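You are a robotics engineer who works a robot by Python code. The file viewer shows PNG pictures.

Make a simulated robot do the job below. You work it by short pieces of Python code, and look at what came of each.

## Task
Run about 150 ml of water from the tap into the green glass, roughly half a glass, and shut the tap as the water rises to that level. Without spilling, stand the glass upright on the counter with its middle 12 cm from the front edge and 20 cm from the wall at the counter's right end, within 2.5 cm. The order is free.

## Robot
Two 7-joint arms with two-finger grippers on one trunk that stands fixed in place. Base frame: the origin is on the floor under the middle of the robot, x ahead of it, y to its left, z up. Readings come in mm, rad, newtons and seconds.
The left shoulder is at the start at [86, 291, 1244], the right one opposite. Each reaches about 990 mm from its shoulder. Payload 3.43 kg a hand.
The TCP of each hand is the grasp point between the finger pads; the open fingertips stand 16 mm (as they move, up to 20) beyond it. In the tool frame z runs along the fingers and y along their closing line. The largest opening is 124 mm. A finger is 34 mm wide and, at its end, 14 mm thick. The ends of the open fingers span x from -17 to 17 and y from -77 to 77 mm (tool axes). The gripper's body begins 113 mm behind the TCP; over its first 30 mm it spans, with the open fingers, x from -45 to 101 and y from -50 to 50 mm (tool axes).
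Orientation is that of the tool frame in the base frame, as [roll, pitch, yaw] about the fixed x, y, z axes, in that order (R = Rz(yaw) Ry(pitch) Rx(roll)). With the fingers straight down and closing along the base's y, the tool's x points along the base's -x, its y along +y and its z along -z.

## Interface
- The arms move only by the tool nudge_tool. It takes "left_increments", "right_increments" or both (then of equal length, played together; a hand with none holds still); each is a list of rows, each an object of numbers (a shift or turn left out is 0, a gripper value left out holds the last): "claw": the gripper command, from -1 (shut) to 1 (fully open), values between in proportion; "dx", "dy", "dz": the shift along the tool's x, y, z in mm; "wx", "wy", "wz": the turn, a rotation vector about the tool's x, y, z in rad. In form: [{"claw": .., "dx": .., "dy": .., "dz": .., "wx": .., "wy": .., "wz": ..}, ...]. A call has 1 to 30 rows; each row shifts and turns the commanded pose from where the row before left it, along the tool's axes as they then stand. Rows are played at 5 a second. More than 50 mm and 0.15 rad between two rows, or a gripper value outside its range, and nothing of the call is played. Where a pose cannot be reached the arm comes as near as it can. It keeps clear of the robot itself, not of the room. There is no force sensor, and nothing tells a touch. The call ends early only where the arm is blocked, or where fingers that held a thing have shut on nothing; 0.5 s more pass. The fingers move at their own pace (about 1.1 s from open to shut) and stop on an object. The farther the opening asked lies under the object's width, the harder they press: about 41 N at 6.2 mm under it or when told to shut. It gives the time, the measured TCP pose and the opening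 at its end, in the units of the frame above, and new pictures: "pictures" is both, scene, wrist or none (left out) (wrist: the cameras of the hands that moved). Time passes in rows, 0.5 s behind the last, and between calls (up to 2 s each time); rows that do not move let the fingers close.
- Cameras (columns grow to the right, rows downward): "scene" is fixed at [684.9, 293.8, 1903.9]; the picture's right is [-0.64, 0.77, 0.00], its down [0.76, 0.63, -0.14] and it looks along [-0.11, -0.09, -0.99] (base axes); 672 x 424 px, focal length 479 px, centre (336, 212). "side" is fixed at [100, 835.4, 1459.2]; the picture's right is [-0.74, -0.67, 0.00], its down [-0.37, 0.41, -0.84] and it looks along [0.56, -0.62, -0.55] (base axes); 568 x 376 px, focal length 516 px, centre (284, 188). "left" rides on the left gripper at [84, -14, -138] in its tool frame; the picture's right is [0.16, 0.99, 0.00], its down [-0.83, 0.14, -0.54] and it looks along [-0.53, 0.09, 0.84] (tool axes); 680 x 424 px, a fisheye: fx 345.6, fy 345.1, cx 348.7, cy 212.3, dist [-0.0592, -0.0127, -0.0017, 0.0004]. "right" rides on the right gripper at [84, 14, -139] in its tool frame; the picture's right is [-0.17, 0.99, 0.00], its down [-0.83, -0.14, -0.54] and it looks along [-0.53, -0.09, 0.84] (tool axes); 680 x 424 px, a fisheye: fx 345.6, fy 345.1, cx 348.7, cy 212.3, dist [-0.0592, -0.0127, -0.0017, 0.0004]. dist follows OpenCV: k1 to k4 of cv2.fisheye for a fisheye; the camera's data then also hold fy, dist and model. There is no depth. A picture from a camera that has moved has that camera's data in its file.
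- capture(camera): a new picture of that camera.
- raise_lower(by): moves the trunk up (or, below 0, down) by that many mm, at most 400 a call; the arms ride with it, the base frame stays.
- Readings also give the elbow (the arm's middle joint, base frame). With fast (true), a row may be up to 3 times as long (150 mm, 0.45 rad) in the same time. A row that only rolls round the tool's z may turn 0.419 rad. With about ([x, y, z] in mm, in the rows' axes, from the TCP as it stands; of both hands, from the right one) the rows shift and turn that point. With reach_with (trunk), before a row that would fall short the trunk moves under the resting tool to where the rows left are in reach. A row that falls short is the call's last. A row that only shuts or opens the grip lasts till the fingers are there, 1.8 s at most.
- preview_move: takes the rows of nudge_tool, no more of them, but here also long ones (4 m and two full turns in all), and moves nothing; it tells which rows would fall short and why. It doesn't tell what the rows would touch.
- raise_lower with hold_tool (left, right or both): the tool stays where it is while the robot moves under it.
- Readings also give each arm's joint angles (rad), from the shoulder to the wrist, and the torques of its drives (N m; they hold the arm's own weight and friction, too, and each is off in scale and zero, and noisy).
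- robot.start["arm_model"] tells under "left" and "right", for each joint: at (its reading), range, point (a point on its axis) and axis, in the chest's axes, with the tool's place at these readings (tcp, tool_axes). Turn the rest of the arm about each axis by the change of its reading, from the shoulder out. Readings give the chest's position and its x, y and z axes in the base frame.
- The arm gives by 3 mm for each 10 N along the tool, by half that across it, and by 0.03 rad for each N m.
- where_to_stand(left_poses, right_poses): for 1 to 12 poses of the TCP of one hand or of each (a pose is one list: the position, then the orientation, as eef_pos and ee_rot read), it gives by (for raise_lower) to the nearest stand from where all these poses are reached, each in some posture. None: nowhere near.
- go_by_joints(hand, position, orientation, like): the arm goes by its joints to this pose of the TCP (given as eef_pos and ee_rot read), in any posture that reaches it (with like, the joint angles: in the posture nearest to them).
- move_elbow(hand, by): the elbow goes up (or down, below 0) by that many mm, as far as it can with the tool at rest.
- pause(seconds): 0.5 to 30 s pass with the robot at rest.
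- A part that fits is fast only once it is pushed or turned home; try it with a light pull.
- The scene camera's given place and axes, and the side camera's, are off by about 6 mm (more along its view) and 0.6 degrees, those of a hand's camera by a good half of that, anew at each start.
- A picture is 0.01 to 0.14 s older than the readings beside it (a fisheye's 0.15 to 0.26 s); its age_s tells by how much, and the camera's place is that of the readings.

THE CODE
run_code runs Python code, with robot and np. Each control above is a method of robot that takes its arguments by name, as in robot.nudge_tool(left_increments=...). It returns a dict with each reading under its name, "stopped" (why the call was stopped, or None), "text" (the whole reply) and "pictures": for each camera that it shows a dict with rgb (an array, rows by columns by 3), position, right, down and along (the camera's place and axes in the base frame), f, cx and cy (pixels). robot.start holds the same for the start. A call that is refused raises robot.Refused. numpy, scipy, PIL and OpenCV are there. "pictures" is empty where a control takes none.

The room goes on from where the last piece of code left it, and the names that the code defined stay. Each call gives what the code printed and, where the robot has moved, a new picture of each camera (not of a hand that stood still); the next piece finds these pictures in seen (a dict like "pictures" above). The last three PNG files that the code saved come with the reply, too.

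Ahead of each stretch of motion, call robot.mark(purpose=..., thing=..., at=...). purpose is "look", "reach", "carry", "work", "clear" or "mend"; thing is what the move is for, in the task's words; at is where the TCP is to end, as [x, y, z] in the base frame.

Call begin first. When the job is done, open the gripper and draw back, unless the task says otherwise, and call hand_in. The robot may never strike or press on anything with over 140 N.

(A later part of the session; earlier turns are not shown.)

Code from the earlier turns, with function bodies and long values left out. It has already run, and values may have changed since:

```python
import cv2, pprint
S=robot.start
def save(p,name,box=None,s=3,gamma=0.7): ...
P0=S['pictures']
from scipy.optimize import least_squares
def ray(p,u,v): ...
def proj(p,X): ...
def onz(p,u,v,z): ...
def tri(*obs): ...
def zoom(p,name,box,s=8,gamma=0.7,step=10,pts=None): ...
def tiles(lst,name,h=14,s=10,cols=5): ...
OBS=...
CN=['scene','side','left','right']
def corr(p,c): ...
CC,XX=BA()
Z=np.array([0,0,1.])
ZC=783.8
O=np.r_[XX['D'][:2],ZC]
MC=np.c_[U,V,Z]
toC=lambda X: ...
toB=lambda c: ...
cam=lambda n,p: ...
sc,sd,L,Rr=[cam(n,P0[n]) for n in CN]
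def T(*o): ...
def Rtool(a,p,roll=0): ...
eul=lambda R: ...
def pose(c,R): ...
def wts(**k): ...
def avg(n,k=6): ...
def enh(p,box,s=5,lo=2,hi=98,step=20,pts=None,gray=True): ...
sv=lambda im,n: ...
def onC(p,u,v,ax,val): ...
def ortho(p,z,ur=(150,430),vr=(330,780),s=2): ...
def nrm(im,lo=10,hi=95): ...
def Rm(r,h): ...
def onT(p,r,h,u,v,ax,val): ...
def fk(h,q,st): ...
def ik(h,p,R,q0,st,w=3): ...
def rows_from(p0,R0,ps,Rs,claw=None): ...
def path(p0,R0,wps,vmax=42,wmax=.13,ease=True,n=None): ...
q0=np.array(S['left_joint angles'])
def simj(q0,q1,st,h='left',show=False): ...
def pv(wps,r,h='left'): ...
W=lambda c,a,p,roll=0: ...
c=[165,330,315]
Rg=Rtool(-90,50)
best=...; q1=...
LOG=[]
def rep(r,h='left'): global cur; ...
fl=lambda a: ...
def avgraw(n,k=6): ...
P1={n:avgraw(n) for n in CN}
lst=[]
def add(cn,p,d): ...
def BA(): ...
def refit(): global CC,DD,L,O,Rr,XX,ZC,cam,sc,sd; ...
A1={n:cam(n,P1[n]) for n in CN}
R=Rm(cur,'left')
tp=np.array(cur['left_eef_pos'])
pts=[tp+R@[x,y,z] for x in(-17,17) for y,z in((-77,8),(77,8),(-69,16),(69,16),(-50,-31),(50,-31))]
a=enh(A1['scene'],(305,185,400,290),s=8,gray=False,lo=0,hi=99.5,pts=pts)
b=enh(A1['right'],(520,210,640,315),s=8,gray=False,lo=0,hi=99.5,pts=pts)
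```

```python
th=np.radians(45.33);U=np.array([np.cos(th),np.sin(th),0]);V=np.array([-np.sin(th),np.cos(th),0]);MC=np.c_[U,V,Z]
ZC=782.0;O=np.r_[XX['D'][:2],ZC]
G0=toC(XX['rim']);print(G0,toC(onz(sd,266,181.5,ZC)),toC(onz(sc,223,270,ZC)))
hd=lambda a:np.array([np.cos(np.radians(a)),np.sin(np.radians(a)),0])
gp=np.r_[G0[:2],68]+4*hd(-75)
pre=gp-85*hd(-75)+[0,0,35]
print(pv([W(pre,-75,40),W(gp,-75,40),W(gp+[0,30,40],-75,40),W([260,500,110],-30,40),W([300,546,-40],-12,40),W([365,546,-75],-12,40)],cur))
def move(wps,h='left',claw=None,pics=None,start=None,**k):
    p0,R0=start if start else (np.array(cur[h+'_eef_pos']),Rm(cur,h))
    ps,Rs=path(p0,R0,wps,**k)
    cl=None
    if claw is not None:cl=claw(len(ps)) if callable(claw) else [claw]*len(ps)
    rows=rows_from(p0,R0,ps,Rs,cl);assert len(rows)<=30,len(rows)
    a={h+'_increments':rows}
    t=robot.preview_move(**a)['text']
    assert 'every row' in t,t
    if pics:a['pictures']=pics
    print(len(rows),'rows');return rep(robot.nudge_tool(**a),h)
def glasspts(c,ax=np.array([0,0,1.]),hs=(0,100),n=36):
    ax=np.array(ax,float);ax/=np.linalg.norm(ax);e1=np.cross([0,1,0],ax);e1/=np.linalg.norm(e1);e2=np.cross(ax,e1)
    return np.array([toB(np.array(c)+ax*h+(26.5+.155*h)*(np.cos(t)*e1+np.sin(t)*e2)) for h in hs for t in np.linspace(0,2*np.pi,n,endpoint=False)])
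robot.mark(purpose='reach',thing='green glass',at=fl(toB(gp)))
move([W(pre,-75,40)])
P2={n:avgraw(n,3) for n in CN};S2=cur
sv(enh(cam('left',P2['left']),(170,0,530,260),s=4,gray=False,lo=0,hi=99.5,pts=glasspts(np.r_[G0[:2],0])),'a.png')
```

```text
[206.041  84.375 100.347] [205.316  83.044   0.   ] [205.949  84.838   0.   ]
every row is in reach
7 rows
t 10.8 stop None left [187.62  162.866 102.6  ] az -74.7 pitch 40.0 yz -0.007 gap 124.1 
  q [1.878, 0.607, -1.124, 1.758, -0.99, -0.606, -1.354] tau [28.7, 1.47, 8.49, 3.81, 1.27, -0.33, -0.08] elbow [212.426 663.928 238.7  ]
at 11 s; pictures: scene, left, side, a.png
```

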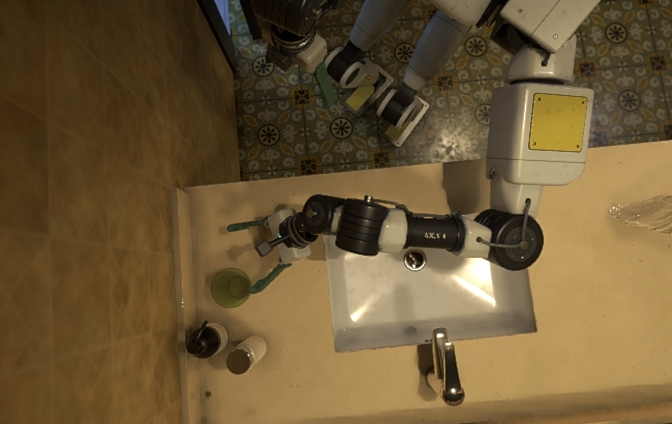

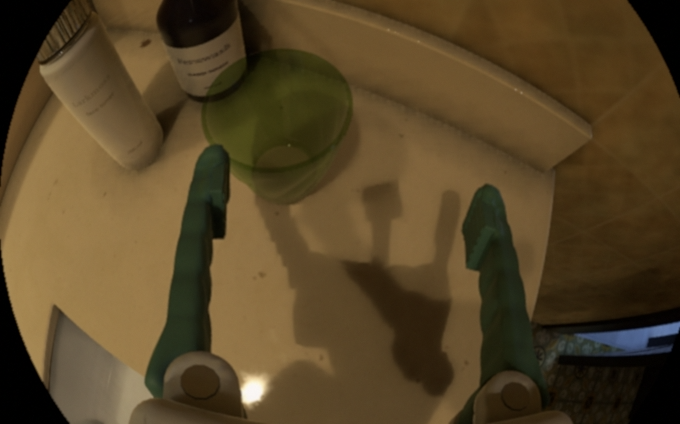

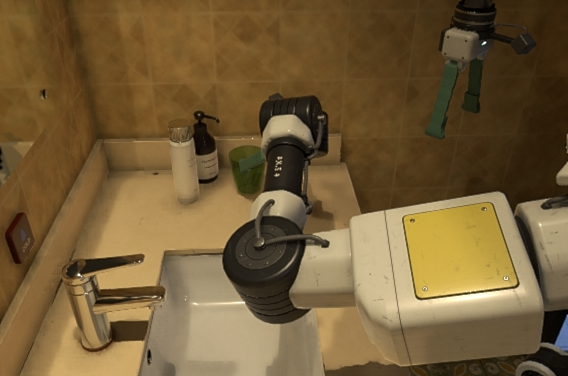

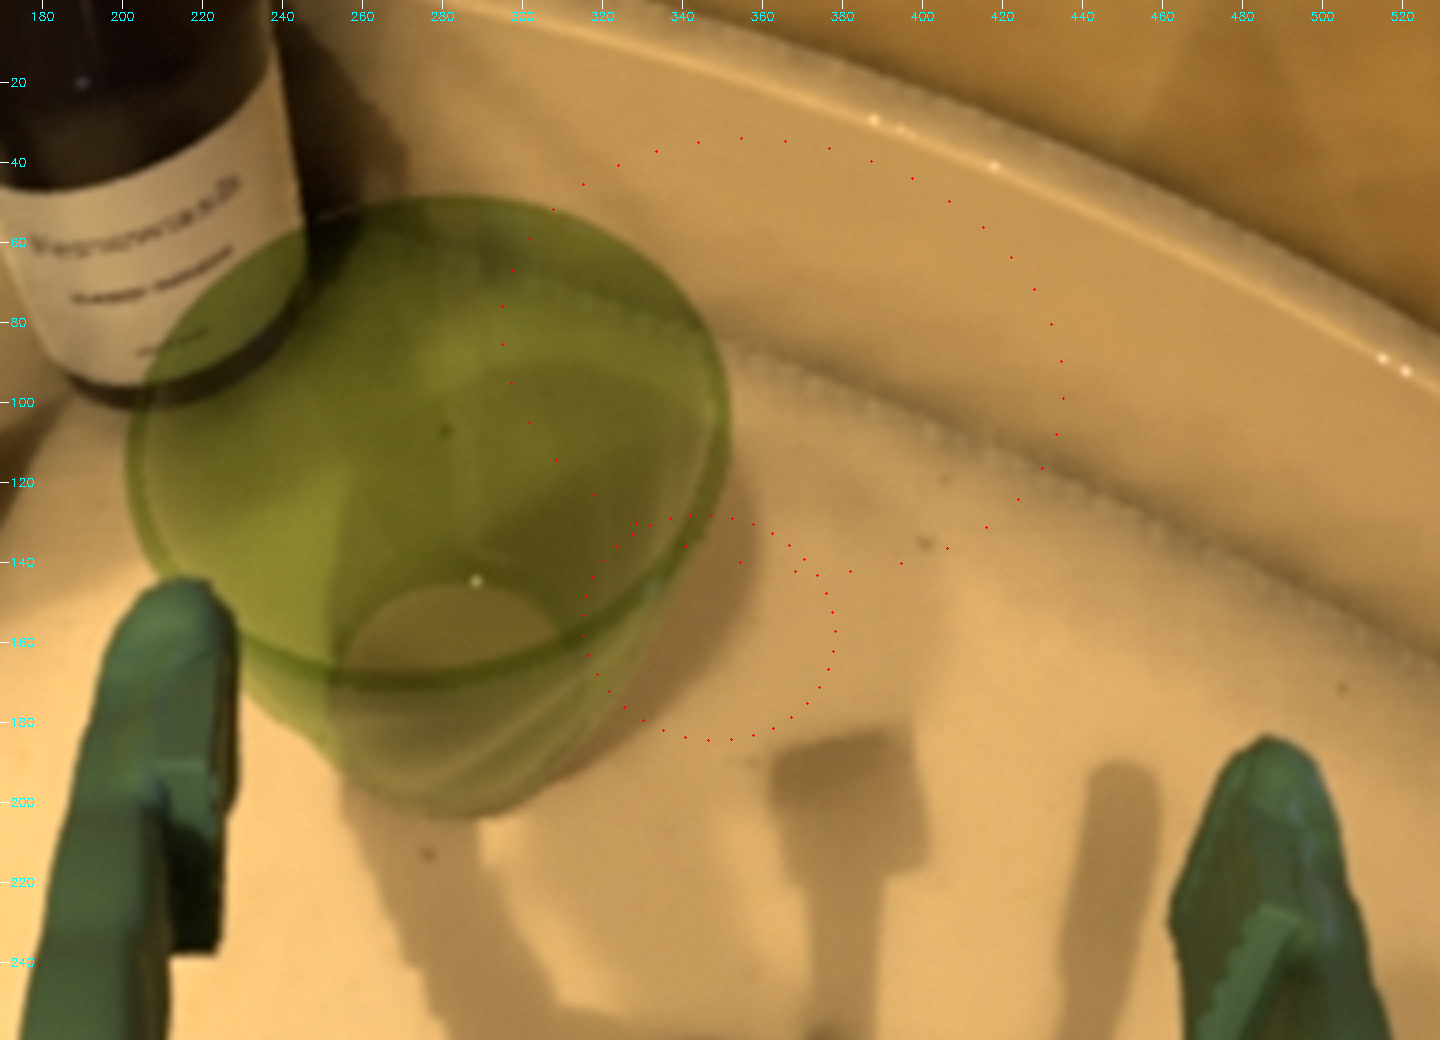

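```python
A2={n:cam(n,P2[n]) for n in CN}
def circ_fit(obs,x0,fix=None):
    # obs: (pic,u,v,height on glass); params: base centre, tilt u, tilt v, H, rtop, rbase
    def f(x):
        ax=np.array([x[3],x[4],1]);ax/=np.linalg.norm(ax);r=[]
        for p,u,v,k in obs:
            o,d=ray(p,u,v);o=toC(o);d=d@MC;c=x[:3]+ax*x[5]*k
            t=(c-o)@ax/(d@ax);q=o+d*t
            r.append((np.linalg.norm(q-c)-(x[6] if k else x[7]))/(t/p['f']))
        return np.r_[r,(x-x0)/np.array(fix)]
    s=least_squares(f,x0);return s.x,np.std(s.fun)
l=A2['left']
ob=[(l,u,v,1) for u,v in[(200.5,114),(206,93),(222,71),(246,55.5),(282,48),(320,56),(345,80),(352.3,104),(344,134),(310,164),(268,172),(235,165),(209,143)]]+[(l,u,v,0) for u,v in[(285,204.3),(265,200),(302,200)]]
x,e=circ_fit(ob,np.array([245,120,0,0,0,100,42,26.5]),[99,99,.5,.2,.2,.5,1,1]);print(x,e)
G1=x[:3]
a=enh(A2['scene'],(190,205,310,325),s=7,gray=False,lo=0,hi=99.5,pts=glasspts(G1,[x[3],x[4],1]))
b=enh(A2['side'],(180,100,300,220),s=7,gray=False,lo=0,hi=99.5,pts=glasspts(G1,[x[3],x[4],1]))
sv(np.hstack([a,b]),'a.png')
sv(enh(A2['right'],(380,230,580,390),s=6,gray=False,lo=0,hi=99.5,pts=glasspts(G1,[x[3],x[4],1])),'b.png')
R=Rm(cur,'left');tp=np.array(cur['left_eef_pos'])
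for xx in(-17,0,17):
    f=toC(tp+R@[xx,-68,16]);print(f,np.linalg.norm(f[:2]-G1[:2])-(26.5+.155*f[2]))
```

```text
[247.575 119.675   0.103   0.001   0.004 100.141  42.761  27.123] 0.36558731096620534
[253.83  179.155  79.8  ] 20.93886486810365
[256.553 168.563  92.815] 8.819362535890818
[259.276 157.972 105.831] -2.8595857537573437
at 11 s; pictures: a.png, b.png
```

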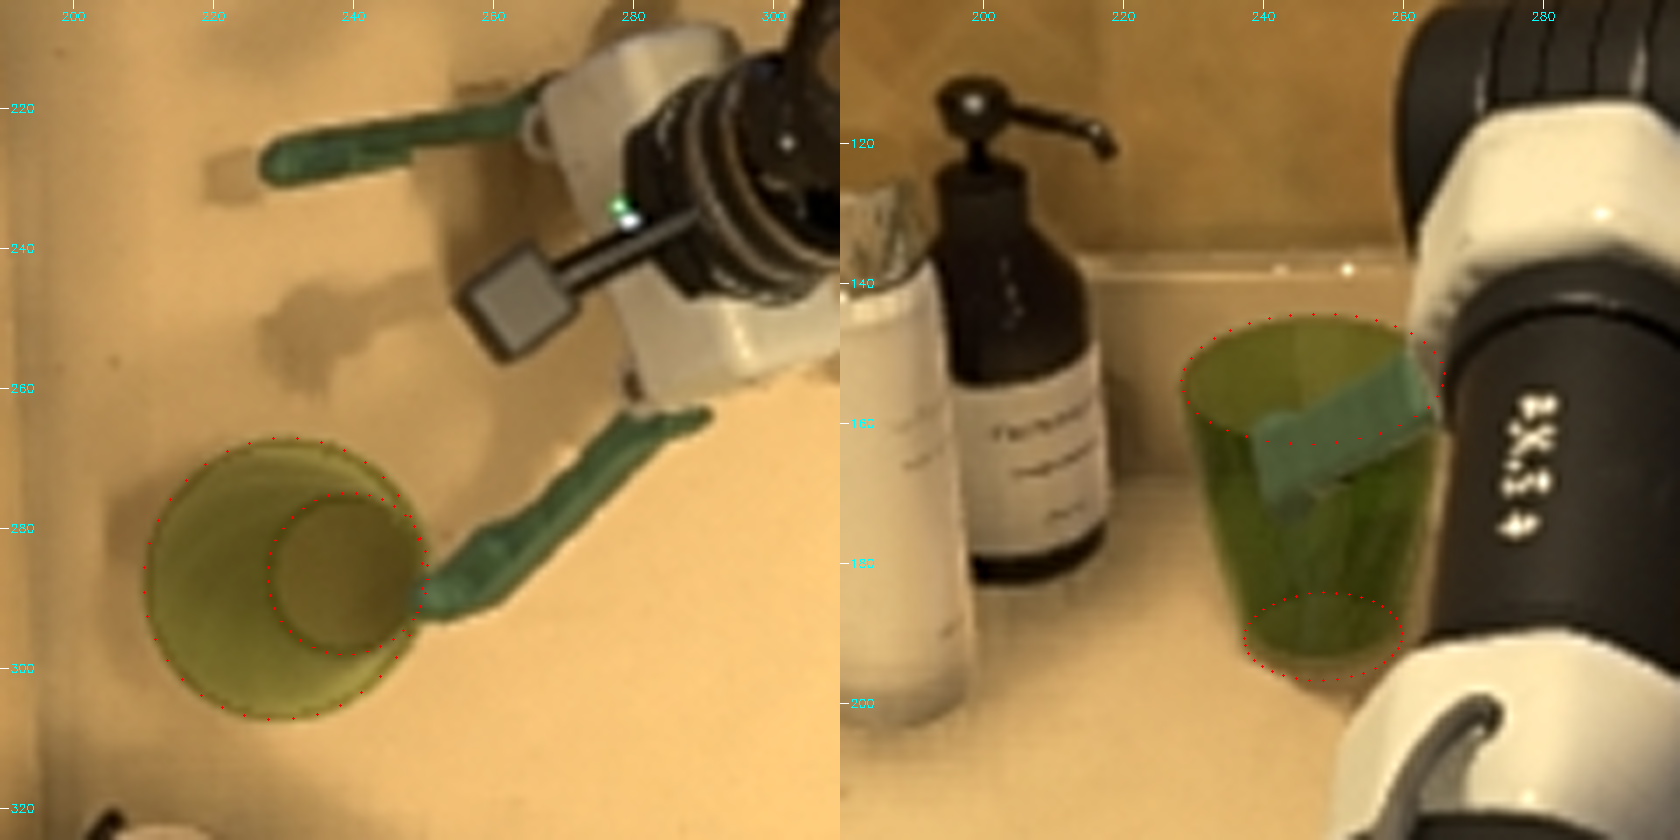

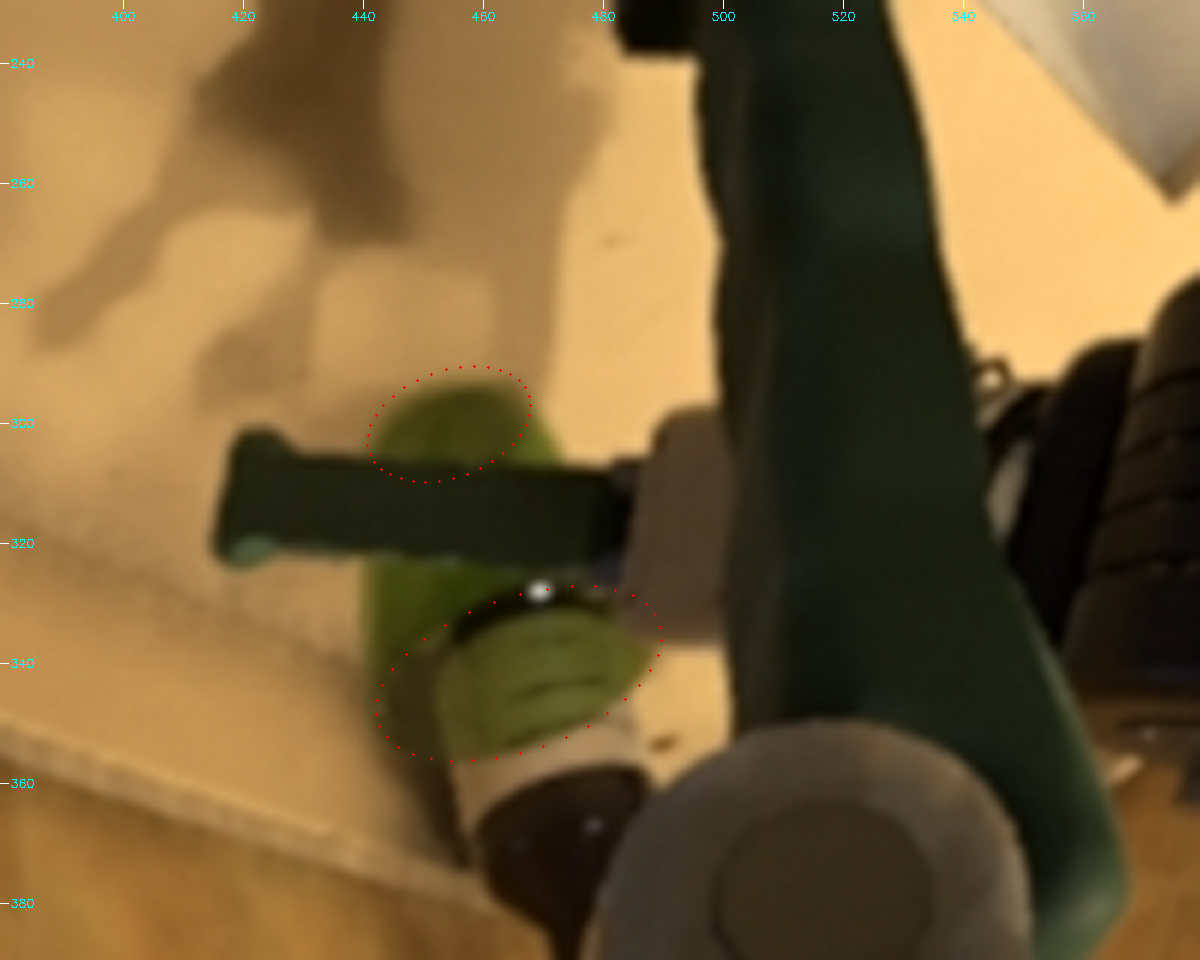

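```python
AZ=-68
gp=np.r_[G1[:2],68]+4*hd(AZ)
robot.mark(purpose='reach',thing='green glass',at=fl(toB(gp)))
wps=[W(gp-63*hd(AZ)+[0,0,27],AZ,40),W(gp,AZ,40)]
ps,Rs=path(np.array(cur['left_eef_pos']),Rm(cur,'left'),wps,vmax=20)
for p,R in zip(ps,Rs):
    F=np.array([toC(p+R@[xx,y,z]) for xx in(-17,0,17) for y,z in((-62,12),(62,12),(-56,-20),(56,-20))])
    print(toC(p),(np.linalg.norm(F[:,:2]-G1[:2],axis=1)-(27+.155*np.minimum(F[:,2],100))).min())
move(wps,vmax=20)
P3={n:avgraw(n,2) for n in ['left']};S3=cur
sv(enh(cam('left',P3['left']),(170,60,530,330),s=4,gray=False,lo=0,hi=99.5,pts=glasspts(G1)),'a.png')
```

```text
[194.013 166.377 101.906] 3.3039354625907293
[207.544 171.589  99.894] 15.270736461691449
[224.957 174.375  95.236] 30.229273642220832
[238.052 165.593  87.254] 18.26134190695847
[244.793 150.12   80.272] 13.691556971522303
[248.098 133.263  73.944] 10.676776540472368
[248.97  121.755  69.948] 12.385302180721965
[249.074 115.966  68.   ] 14.450213801847802
8 rows
t 12.6 stop None left [244.622 115.16   64.8  ] az -68.3 pitch 40.3 yz 0.004 gap 124.1 
  q [1.862, 0.501, -1.162, 1.47, -0.836, -0.618, -1.487] tau [32.97, 1.0, 8.38, 4.68, 1.34, -0.31, -0.08] elbow [198.688 623.631 226.1  ]
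at 13 s; pictures: scene, left, side, a.png
```

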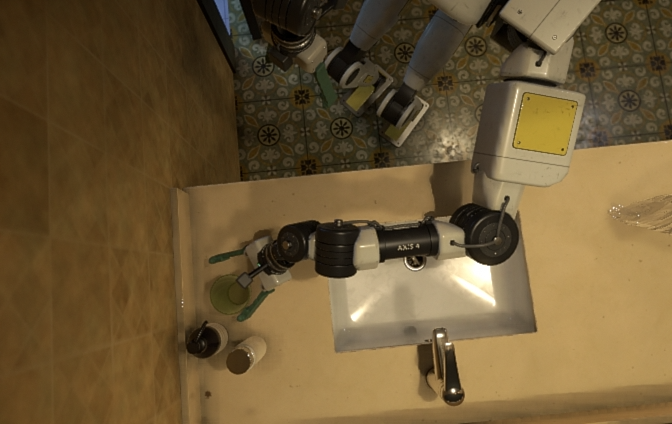

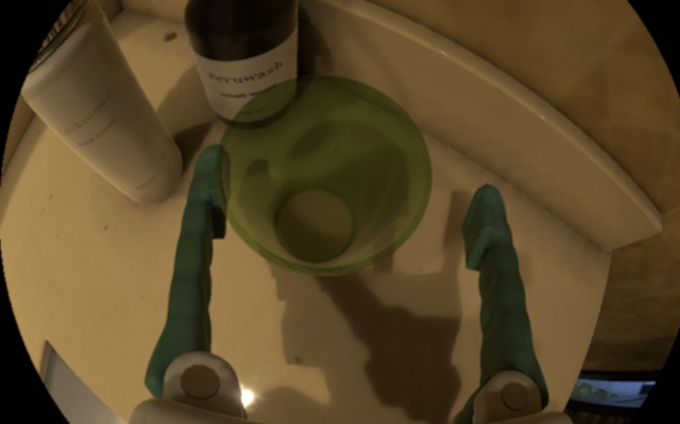

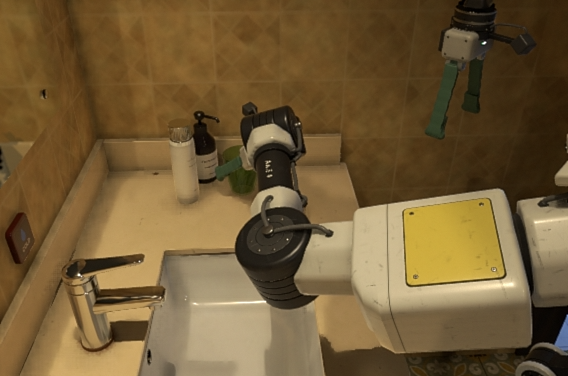

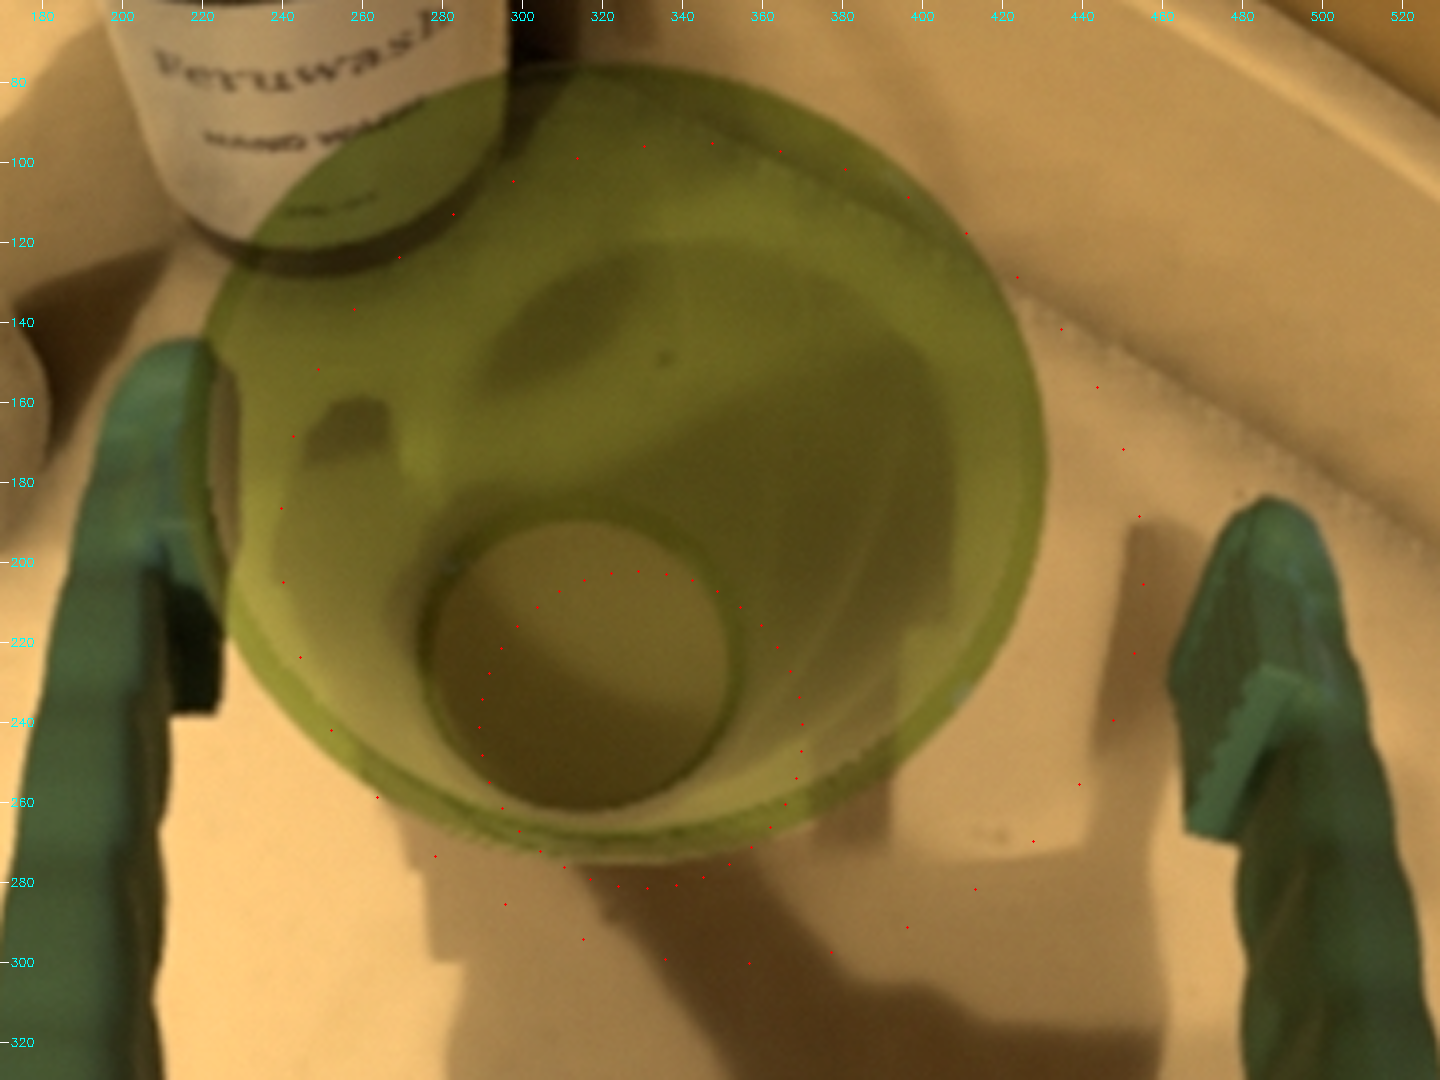

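```python
l=cam('left',P3['left'])
ob=[(l,u,v,1) for u,v in[(214.8,172),(229,126),(270,86),(322,74.8),(375,88),(415,123),(431.5,178),(415,232),(375,264.5),(327,275.5),(280,267),(235,229)]]
x,e=circ_fit(ob,np.array([255,115,0,0,0,100.2,42.5,27]),[99,99,.1,.001,.001,.1,1,1]);print(x,e)
ob=[(l,u,v,0) for u,v in[(277,225),(351.5,225),(314,189.3),(314,262.5)]]
for zb in(3,6,10):
    xb,e=circ_fit(ob,np.array([255,115,zb,0,0,100.2,42.5,24]),[99,99,.01,.001,.001,.1,1,10]);print(xb,e)
G2=x[:3]
print(toC(onz(cam('scene',seen['scene']),229.3,294.5,ZC+100)))
print('rim inner',np.linalg.norm(onC(l,221,172,2,100.2)[:2]-G2[:2]),np.linalg.norm(onC(l,425.5,178,2,100.2)[:2]-G2[:2]))
r=robot.capture(camera='left');print(toC(r['pictures']['left']['position']),toC(P3['left']['position']))
sv(enh(cam('left',r['pictures']['left']),(170,60,530,330),s=3,gray=False,lo=0,hi=99.5,pts=glasspts(G2)),'a.png')
```

```text
[261.107 115.755   0.002  -0.      0.    100.202  42.921  27.   ] 0.6187139740479072
[261.583 115.983   3.     -0.      0.    100.2    42.5    24.421] 0.13059677486910726
[261.302 116.709   6.     -0.      0.    100.2    42.5    24.083] 0.1301751591460621
[260.928 117.678  10.     -0.      0.    100.2    42.5    23.633] 0.1307289761280402
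[262.887 117.549 100.   ]
rim inner 40.4650048041074 39.923890987776666
[240.047 168.009 218.5  ] [240.047 168.009 218.5  ]
at 13 s; pictures: a.png
```

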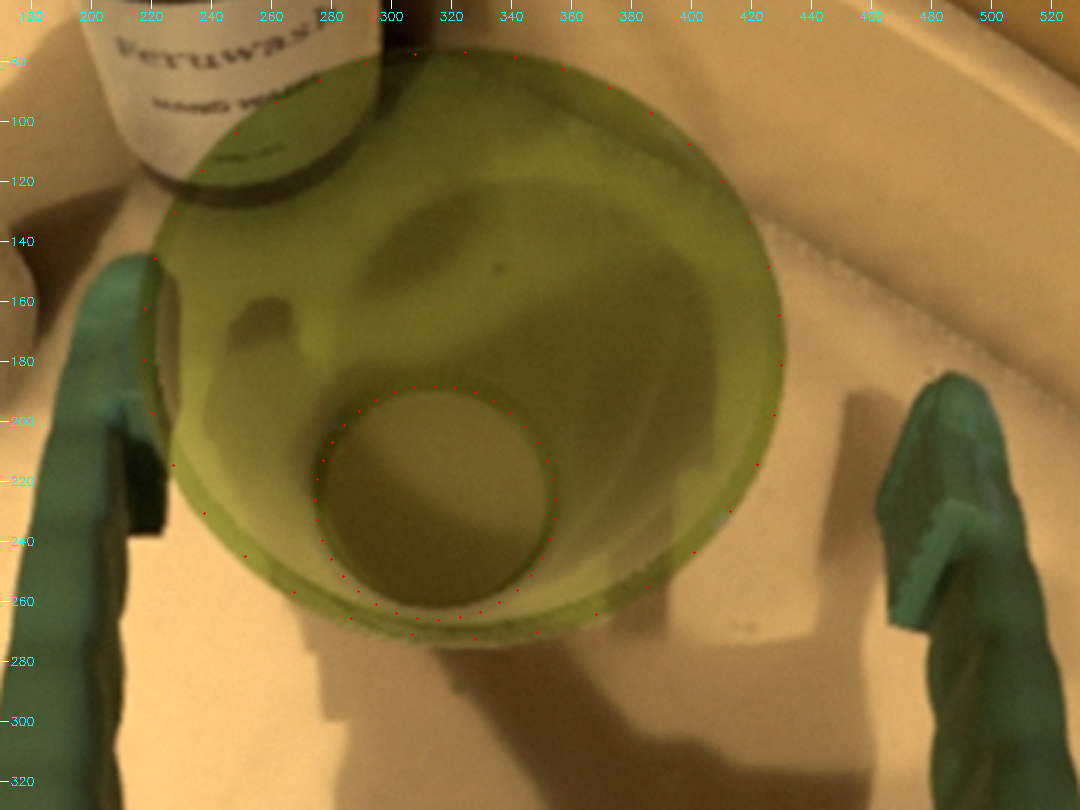

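```python
gp=np.r_[G2[:2],68]+4*hd(AZ)
robot.mark(purpose='reach',thing='green glass',at=fl(toB(gp)))
cl=lambda mm:mm/62.-1
p0,R0=np.array(cur['left_eef_pos']),Rm(cur,'left')
ps,Rs=path(p0,R0,[W(gp,AZ,40)],n=2,ease=False)
rows=rows_from(p0,R0,ps,Rs,[cl(116),cl(102)])+[{'claw':cl(88)},{'claw':cl(66)}]
rep(robot.nudge_tool(left_increments=rows))
P4={n:avgraw(n,3) for n in ['left']};S4=cur
sv(enh(cam('left',P4['left']),(170,60,530,330),s=4,gray=False,lo=0,hi=99.5,pts=glasspts(G2)),'a.png')
```

```text
t 14.5 stop None left [263.973 111.089  69.5  ] az -68.1 pitch 39.8 yz 0.001 gap 87.1 
  q [1.874, 0.501, -1.162, 1.417, -0.81, -0.583, -1.531] tau [32.37, 1.46, 8.64, 4.77, 1.31, -0.24, -0.1] elbow [196.86 625.48 232.5 ]
at 15 s; pictures: scene, left, side, a.png
```

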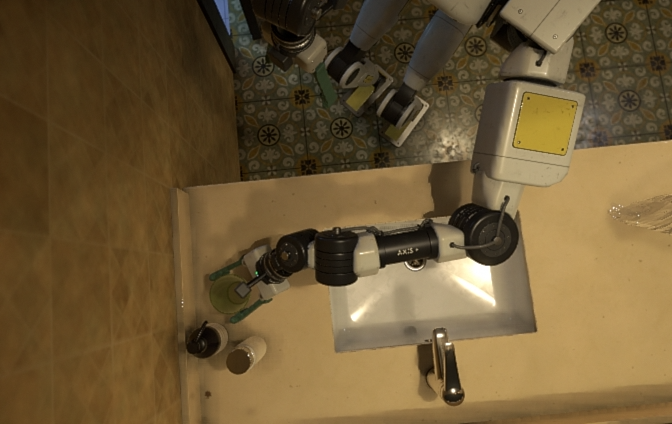

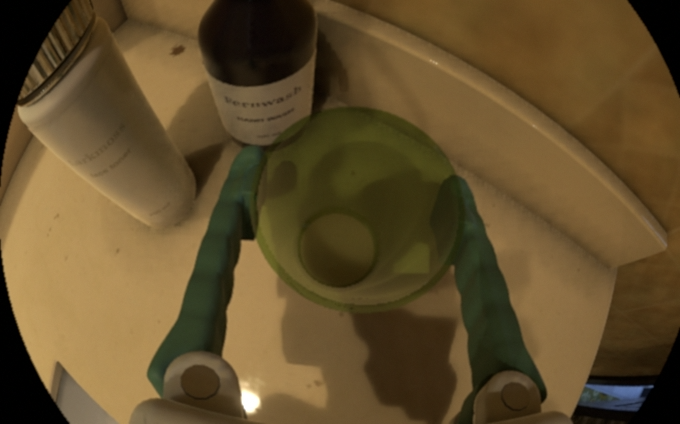

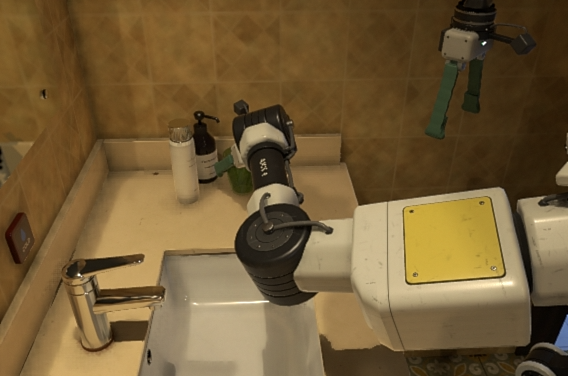

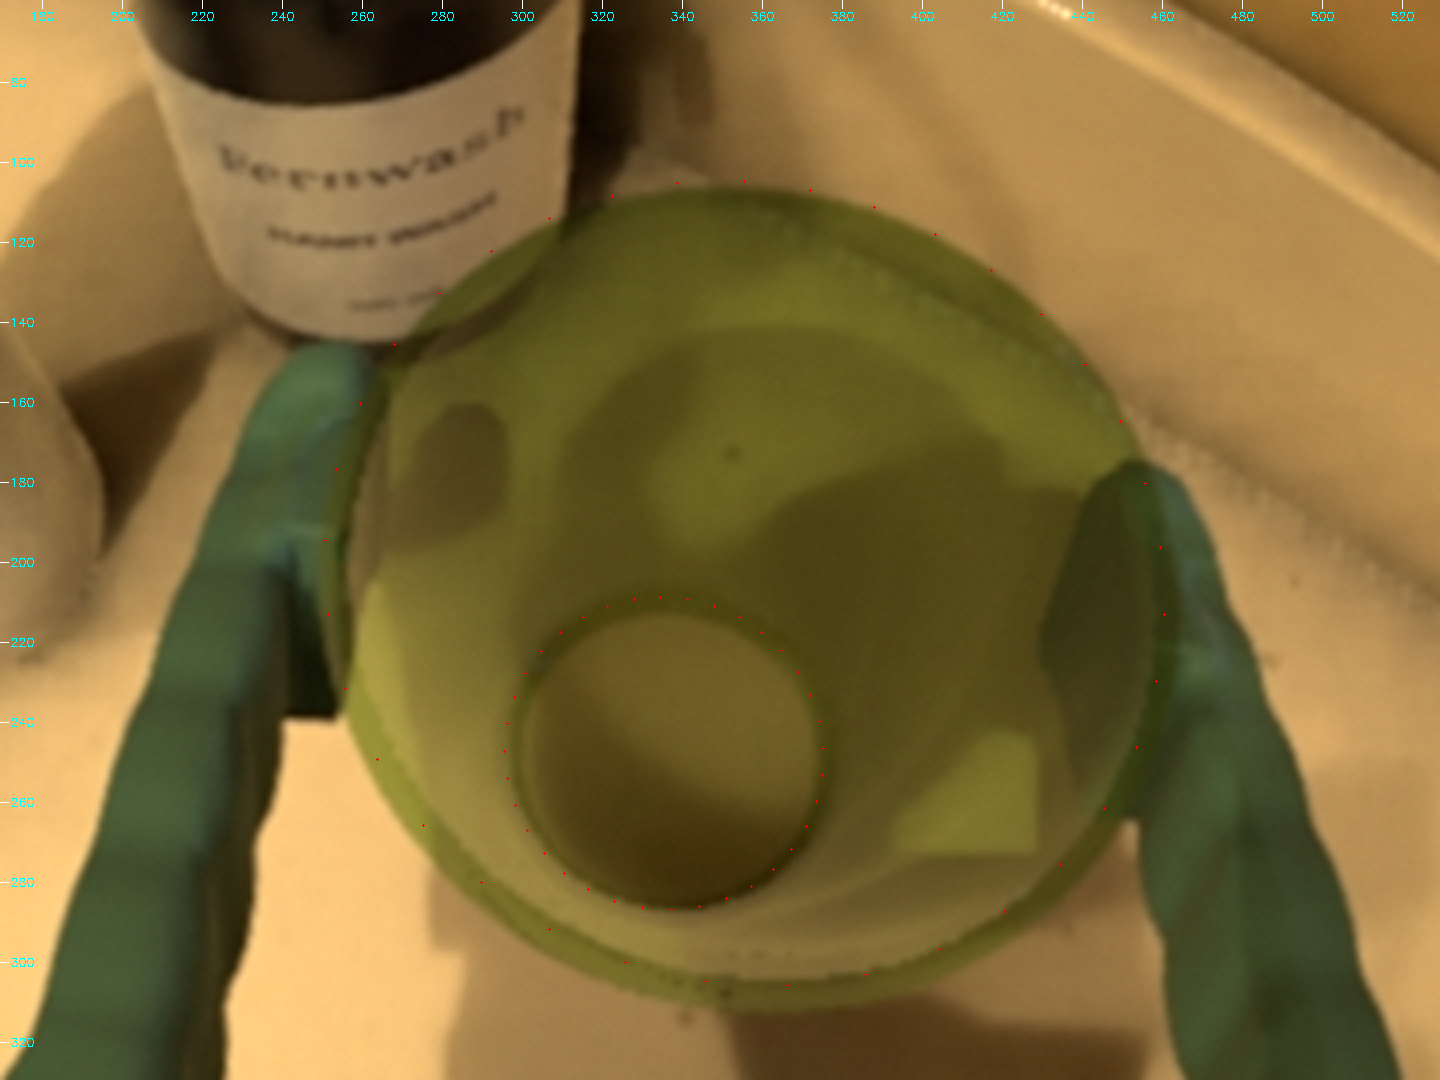

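```python
Rg4=Rm(S4,'left');gbase_t=Rg4.T@(toB(G2+[-1,0,0])-np.array(S4['left_eef_pos']));gax_t=Rg4.T@Z
robot.mark(purpose='carry',thing='green glass',at=fl(toB([364,546,-68])))
move([W([252,140,102],-68,40),W([240,330,108],-50,40),W([255,470,80],-28,40),W([295,535,5],-15,40),W([338,546,-38],-12,40)],vmax=38)
P5={n:avgraw(n,4) for n in CN};S5=cur
def gl(r):
    R=Rm(r,'left');return toC(np.array(r['left_eef_pos'])+R@gbase_t),(R@gax_t)@MC
print(gl(cur))
sv(enh(cam('left',P5['left']),(0,0,680,424),s=2,gray=False,lo=0,hi=99.5,pts=glasspts(*gl(cur))),'a.png')
```

```text
17 rows
t 18.5 stop None left [338.535 546.315 -41.2  ] az -11.8 pitch 40.2 yz -0.001 gap 87.1 
  q [2.327, 0.99, -2.26, 2.105, -1.075, -1.107, 0.08] tau [23.56, -1.31, 6.57, 1.45, -0.25, -1.5, -0.09] elbow [233.088 801.344 344.1  ]
(array([ 332.06 ,  545.934, -110.66 ]), array([ 0.006, -0.003,  1.   ]))
at 18 s; pictures: scene, left, side, a.png
```

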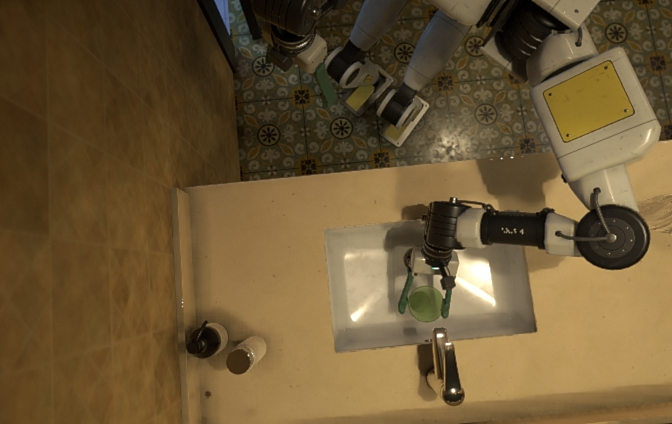

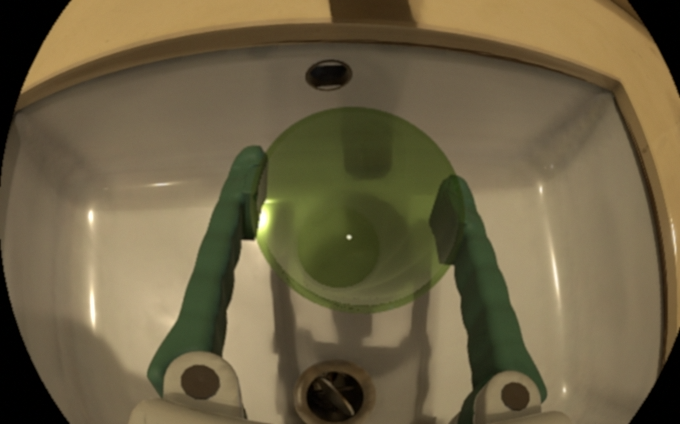

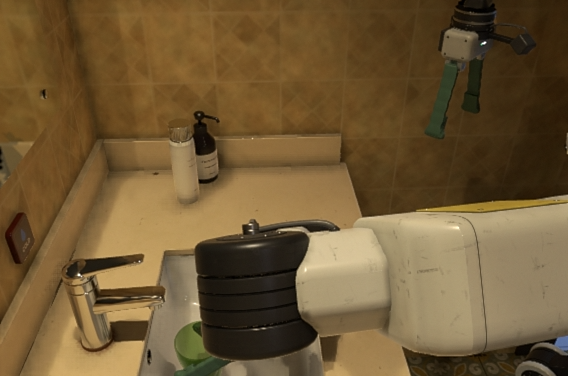

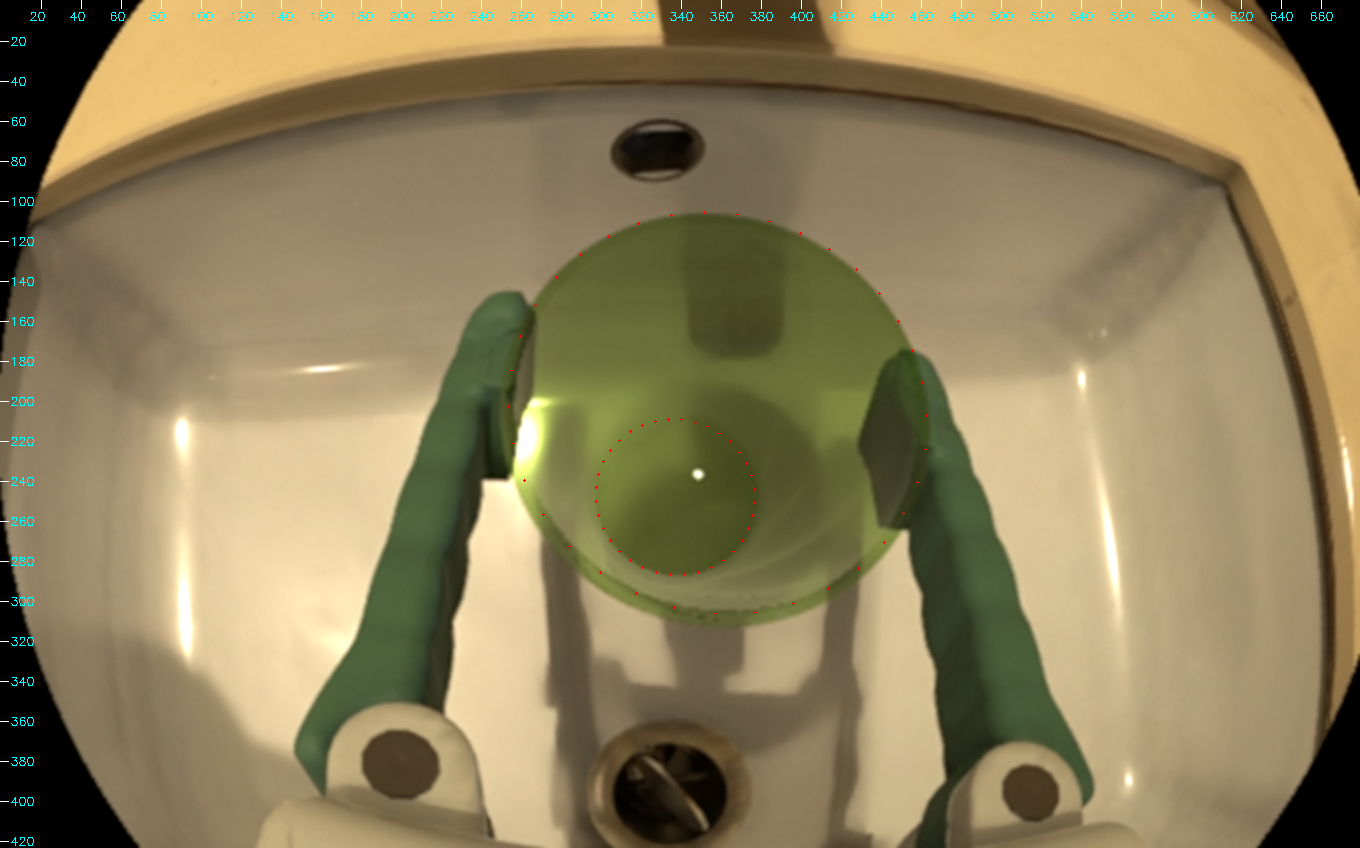

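```python
add('left',P5['left'],dict(B=(620.5,80.5),H=(328,74.5),G=(334.5,396)))
refit()
A5={n:cam(n,P5[n]) for n in CN};A1={n:cam(n,P1[n]) for n in CN}
l=A5['left']
print('shadow tip',T((l,366,178.5),(sc,410.5,325.7),(A1['right'],597.5,161.5),(sd,175,371),(Rr,570,138)))
# counter-edge shadow line: rays in (u,z)
def uz(p,u,v):
    o,d=ray(p,u,v);o=toC(o);d=d@MC;return [round(float(o[0]+d[0]/d[2]*(z-o[2])),1) for z in(-125,-130,-135,-140,-145)]
for a in[(l,300,197),(l,430,193),(sc,420,319),(sc,385,321.7),(L,390,112),(sd,187.5,350),(A1['right'],602,150)]:print(uz(*a))
for uv in[(148.3,306),(161.8,305),(165,293),(143.5,257),(77.5,268.5)]:print(uv,onC(sd,*uv,1,548))
print('lever tip',T((sc,448,341.7),(sd,143.5,257.5),(L,423.5,195.5)))
print('spout tip top',T((sc,439.5,327.5),(sd,164,293),(L,406.5,159)))
sv(enh(l,(60,100,620,330),s=3,lo=10,hi=97),'a.png')
sv(enh(A5['right'],(500,60,680,260),s=5,gray=False,lo=0,hi=99.5),'b.png')
t=np.linspace(0,2*np.pi,24)
aer=toB(np.c_[393+11*np.cos(t),548+11*np.sin(t),0*t+72])
sv(np.hstack([enh(A1['left'],(65,370,115,420),s=12,gray=False,lo=0,hi=100,pts=aer),enh(A5['side'],(130,275,180,325),s=12,gray=False,lo=0,hi=100,pts=aer),enh(A1['right'],(630,175,680,225),s=12,gray=False,lo=0,hi=100,pts=aer)]),'c.png')
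```

```text
cost 21.688678153923703 175 2.4608165328533955
{'left': array([-1.729, -0.419, -1.256, -0.002,  0.003,  0.004]),
 'right': array([-1.725,  2.47 ,  0.093, -0.002, -0.003,  0.001]),
 'scene': array([ 0.55 , -1.153, -0.823, -0.002,  0.001,  0.   ]),
 'side': array([-0.158,  1.284,  7.721, -0.   ,  0.005, -0.003])}
A [133.8   326.371   1.828]
B [416.701 326.158   1.575]
C [417.564 788.679   1.705]
D [0.678 1.679 1.767]
E [19.507 15.214 86.028]
F [17.385  2.057 85.956]
G [ 222.434  556.907 -146.624]
H [418.05  550.878 -41.83 ]
I [476.678  32.52    1.789]
J [609.988   2.108  85.896]
K [592.581  13.213   1.641]
M [230.382 202.148   1.826]
cap [385.821 146.116 192.82 ]
rim [205.972  85.543 101.748]
shadow tip (array([ 387.588,  518.378, -125.161]), [2.3, 3.9, 3.2, 0.5, 0.2])
[373.4, 375.1, 376.9, 378.6, 380.4]
[370.7, 372.4, 374.0, 375.7, 377.4]
[375.3, 375.8, 376.3, 376.7, 377.2]
[372.9, 373.4, 373.8, 374.3, 374.8]
[371.6, 373.2, 374.7, 376.3, 377.8]
[368.8, 369.7, 370.5, 371.4, 372.3]
[376.9, 382.0, 387.1, 392.3, 397.4]
(148.3, 306) [403.388 548.     73.302]
(161.8, 305) [382.389 548.     74.273]
(165, 293) [374.381 548.     99.75 ]
(143.5, 257) [396.562 548.    173.442]
(77.5, 268.5) [494.57  548.    156.028]
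lever tip (array([395.851, 548.36 , 172.639]), [1.4, 0.8, 0.8])
spout tip top (array([374.935, 549.383, 100.612]), [0.1, 0.8, 0.8])
at 18 s; pictures: a.png, b.png, c.png
```

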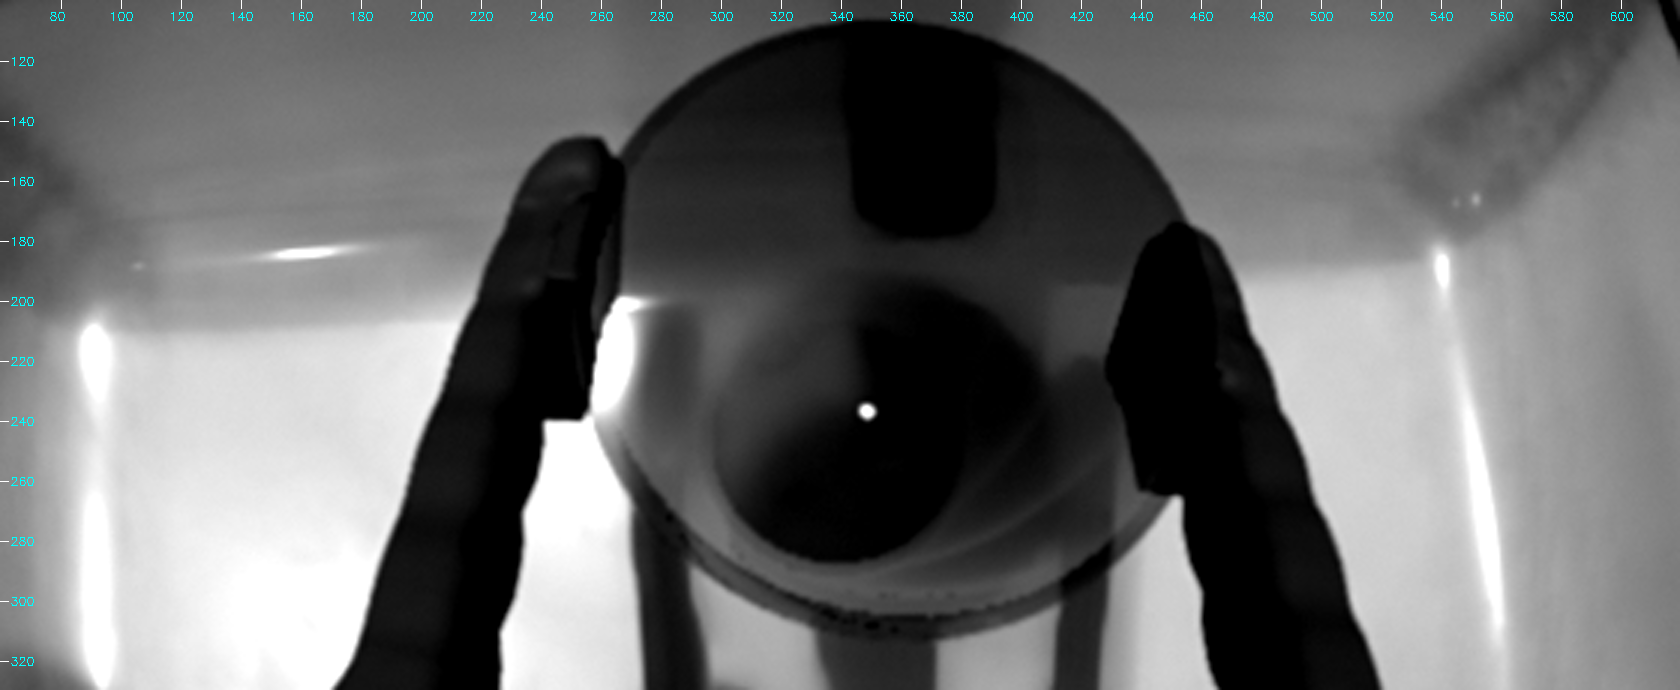

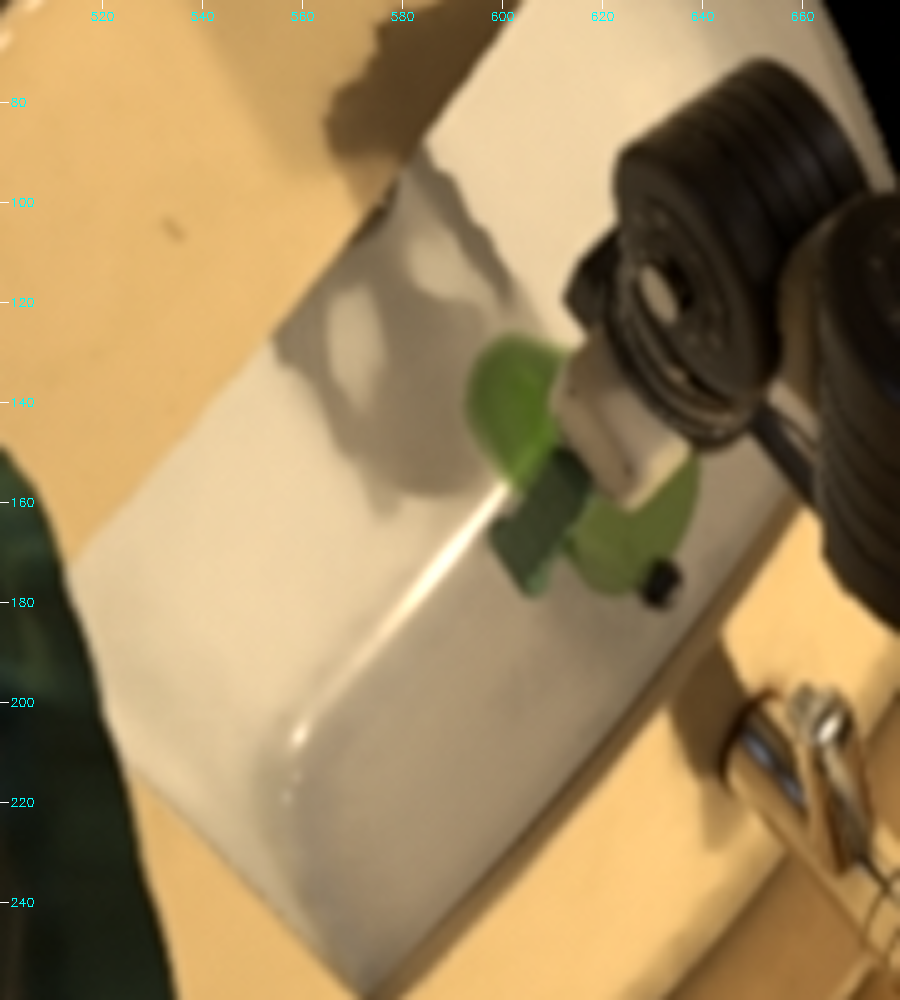

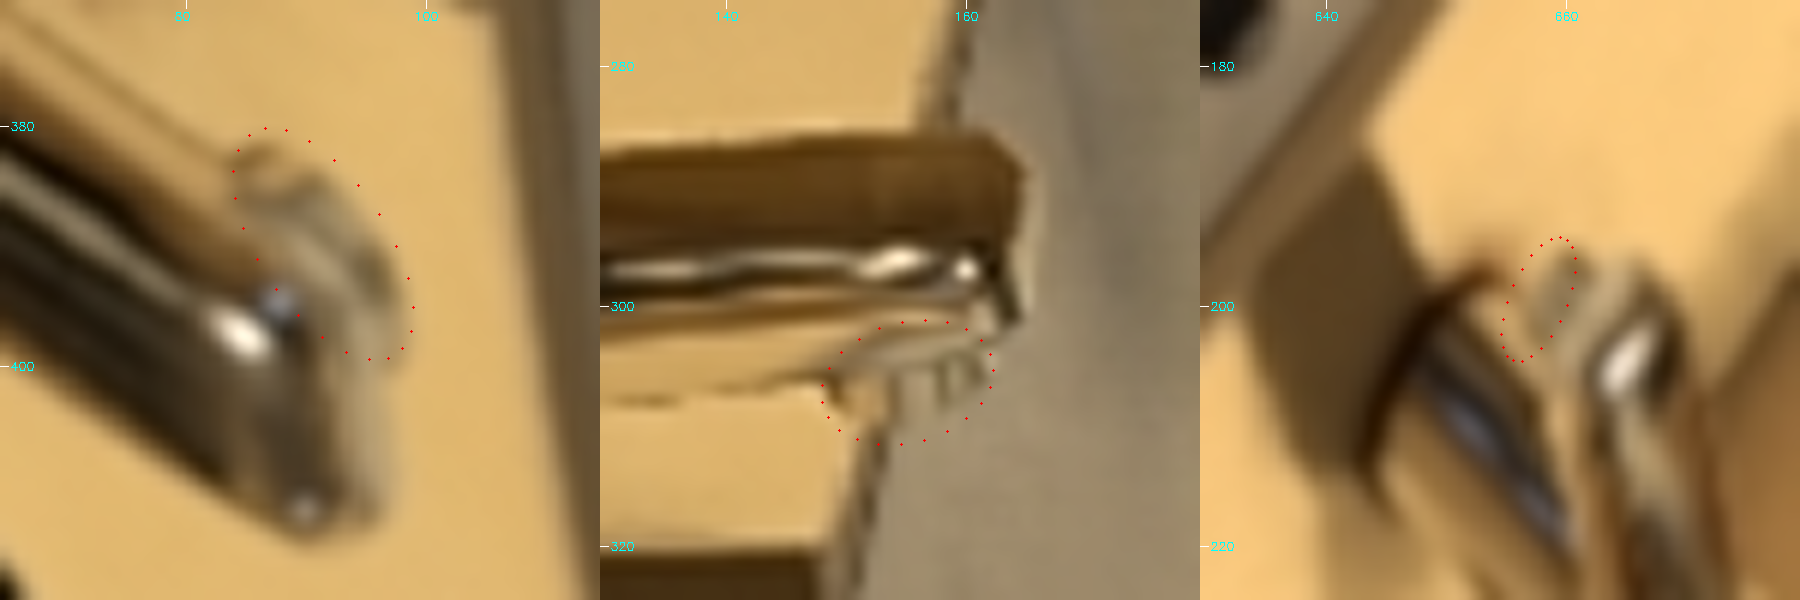

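```python
robot.mark(purpose='carry',thing='green glass',at=fl(toB([367,547,-62])))
move([W([362,547,-49],-12,40),W([367,547,-59],-12,40)],vmax=10)
P6={n:avgraw(n,3) for n in ['left']};S6=cur
print(gl(cur))
def force(r,r0,h='left'):
    q=np.array(r[h+'_joint angles']);p=fk(h,q,r)[0]
    J=np.array([(fk(h,q+1e-4*e,r)[0]-p)/1e-4/1000 for e in np.eye(7)])
    w=np.array([.3,.3,.6,.6,2,2,2])
    return np.linalg.lstsq(J*w[:,None],-w*(np.array(r[h+'_joint torques'])-r0[h+'_joint torques']),rcond=None)[0]@MC
print(force(S6,S5))
sv(np.hstack([enh(P5['left'],(220,60,500,330),s=3,gray=False,lo=0,hi=99.5),enh(cam('left',P6['left']),(220,60,500,330),s=3,gray=False,lo=0,hi=99.5,pts=glasspts(*gl(cur)))]),'a.png')
```

```text
6 rows
t 19.9 stop None left [367.396 548.129 -55.   ] az -12.1 pitch 40.2 yz 0.000 gap 87.1 
  q [2.224, 1.089, -2.166, 2.014, -0.806, -1.094, -0.281] tau [22.71, 0.24, 7.13, 2.03, 0.25, -1.43, -0.1] elbow [223.966 838.167 325.1  ]
(array([ 360.899,  547.676, -124.458]), array([ 0.007, -0.002,  1.   ]))
[0.071 1.73  0.216]
at 20 s; pictures: scene, left, side, a.png
```

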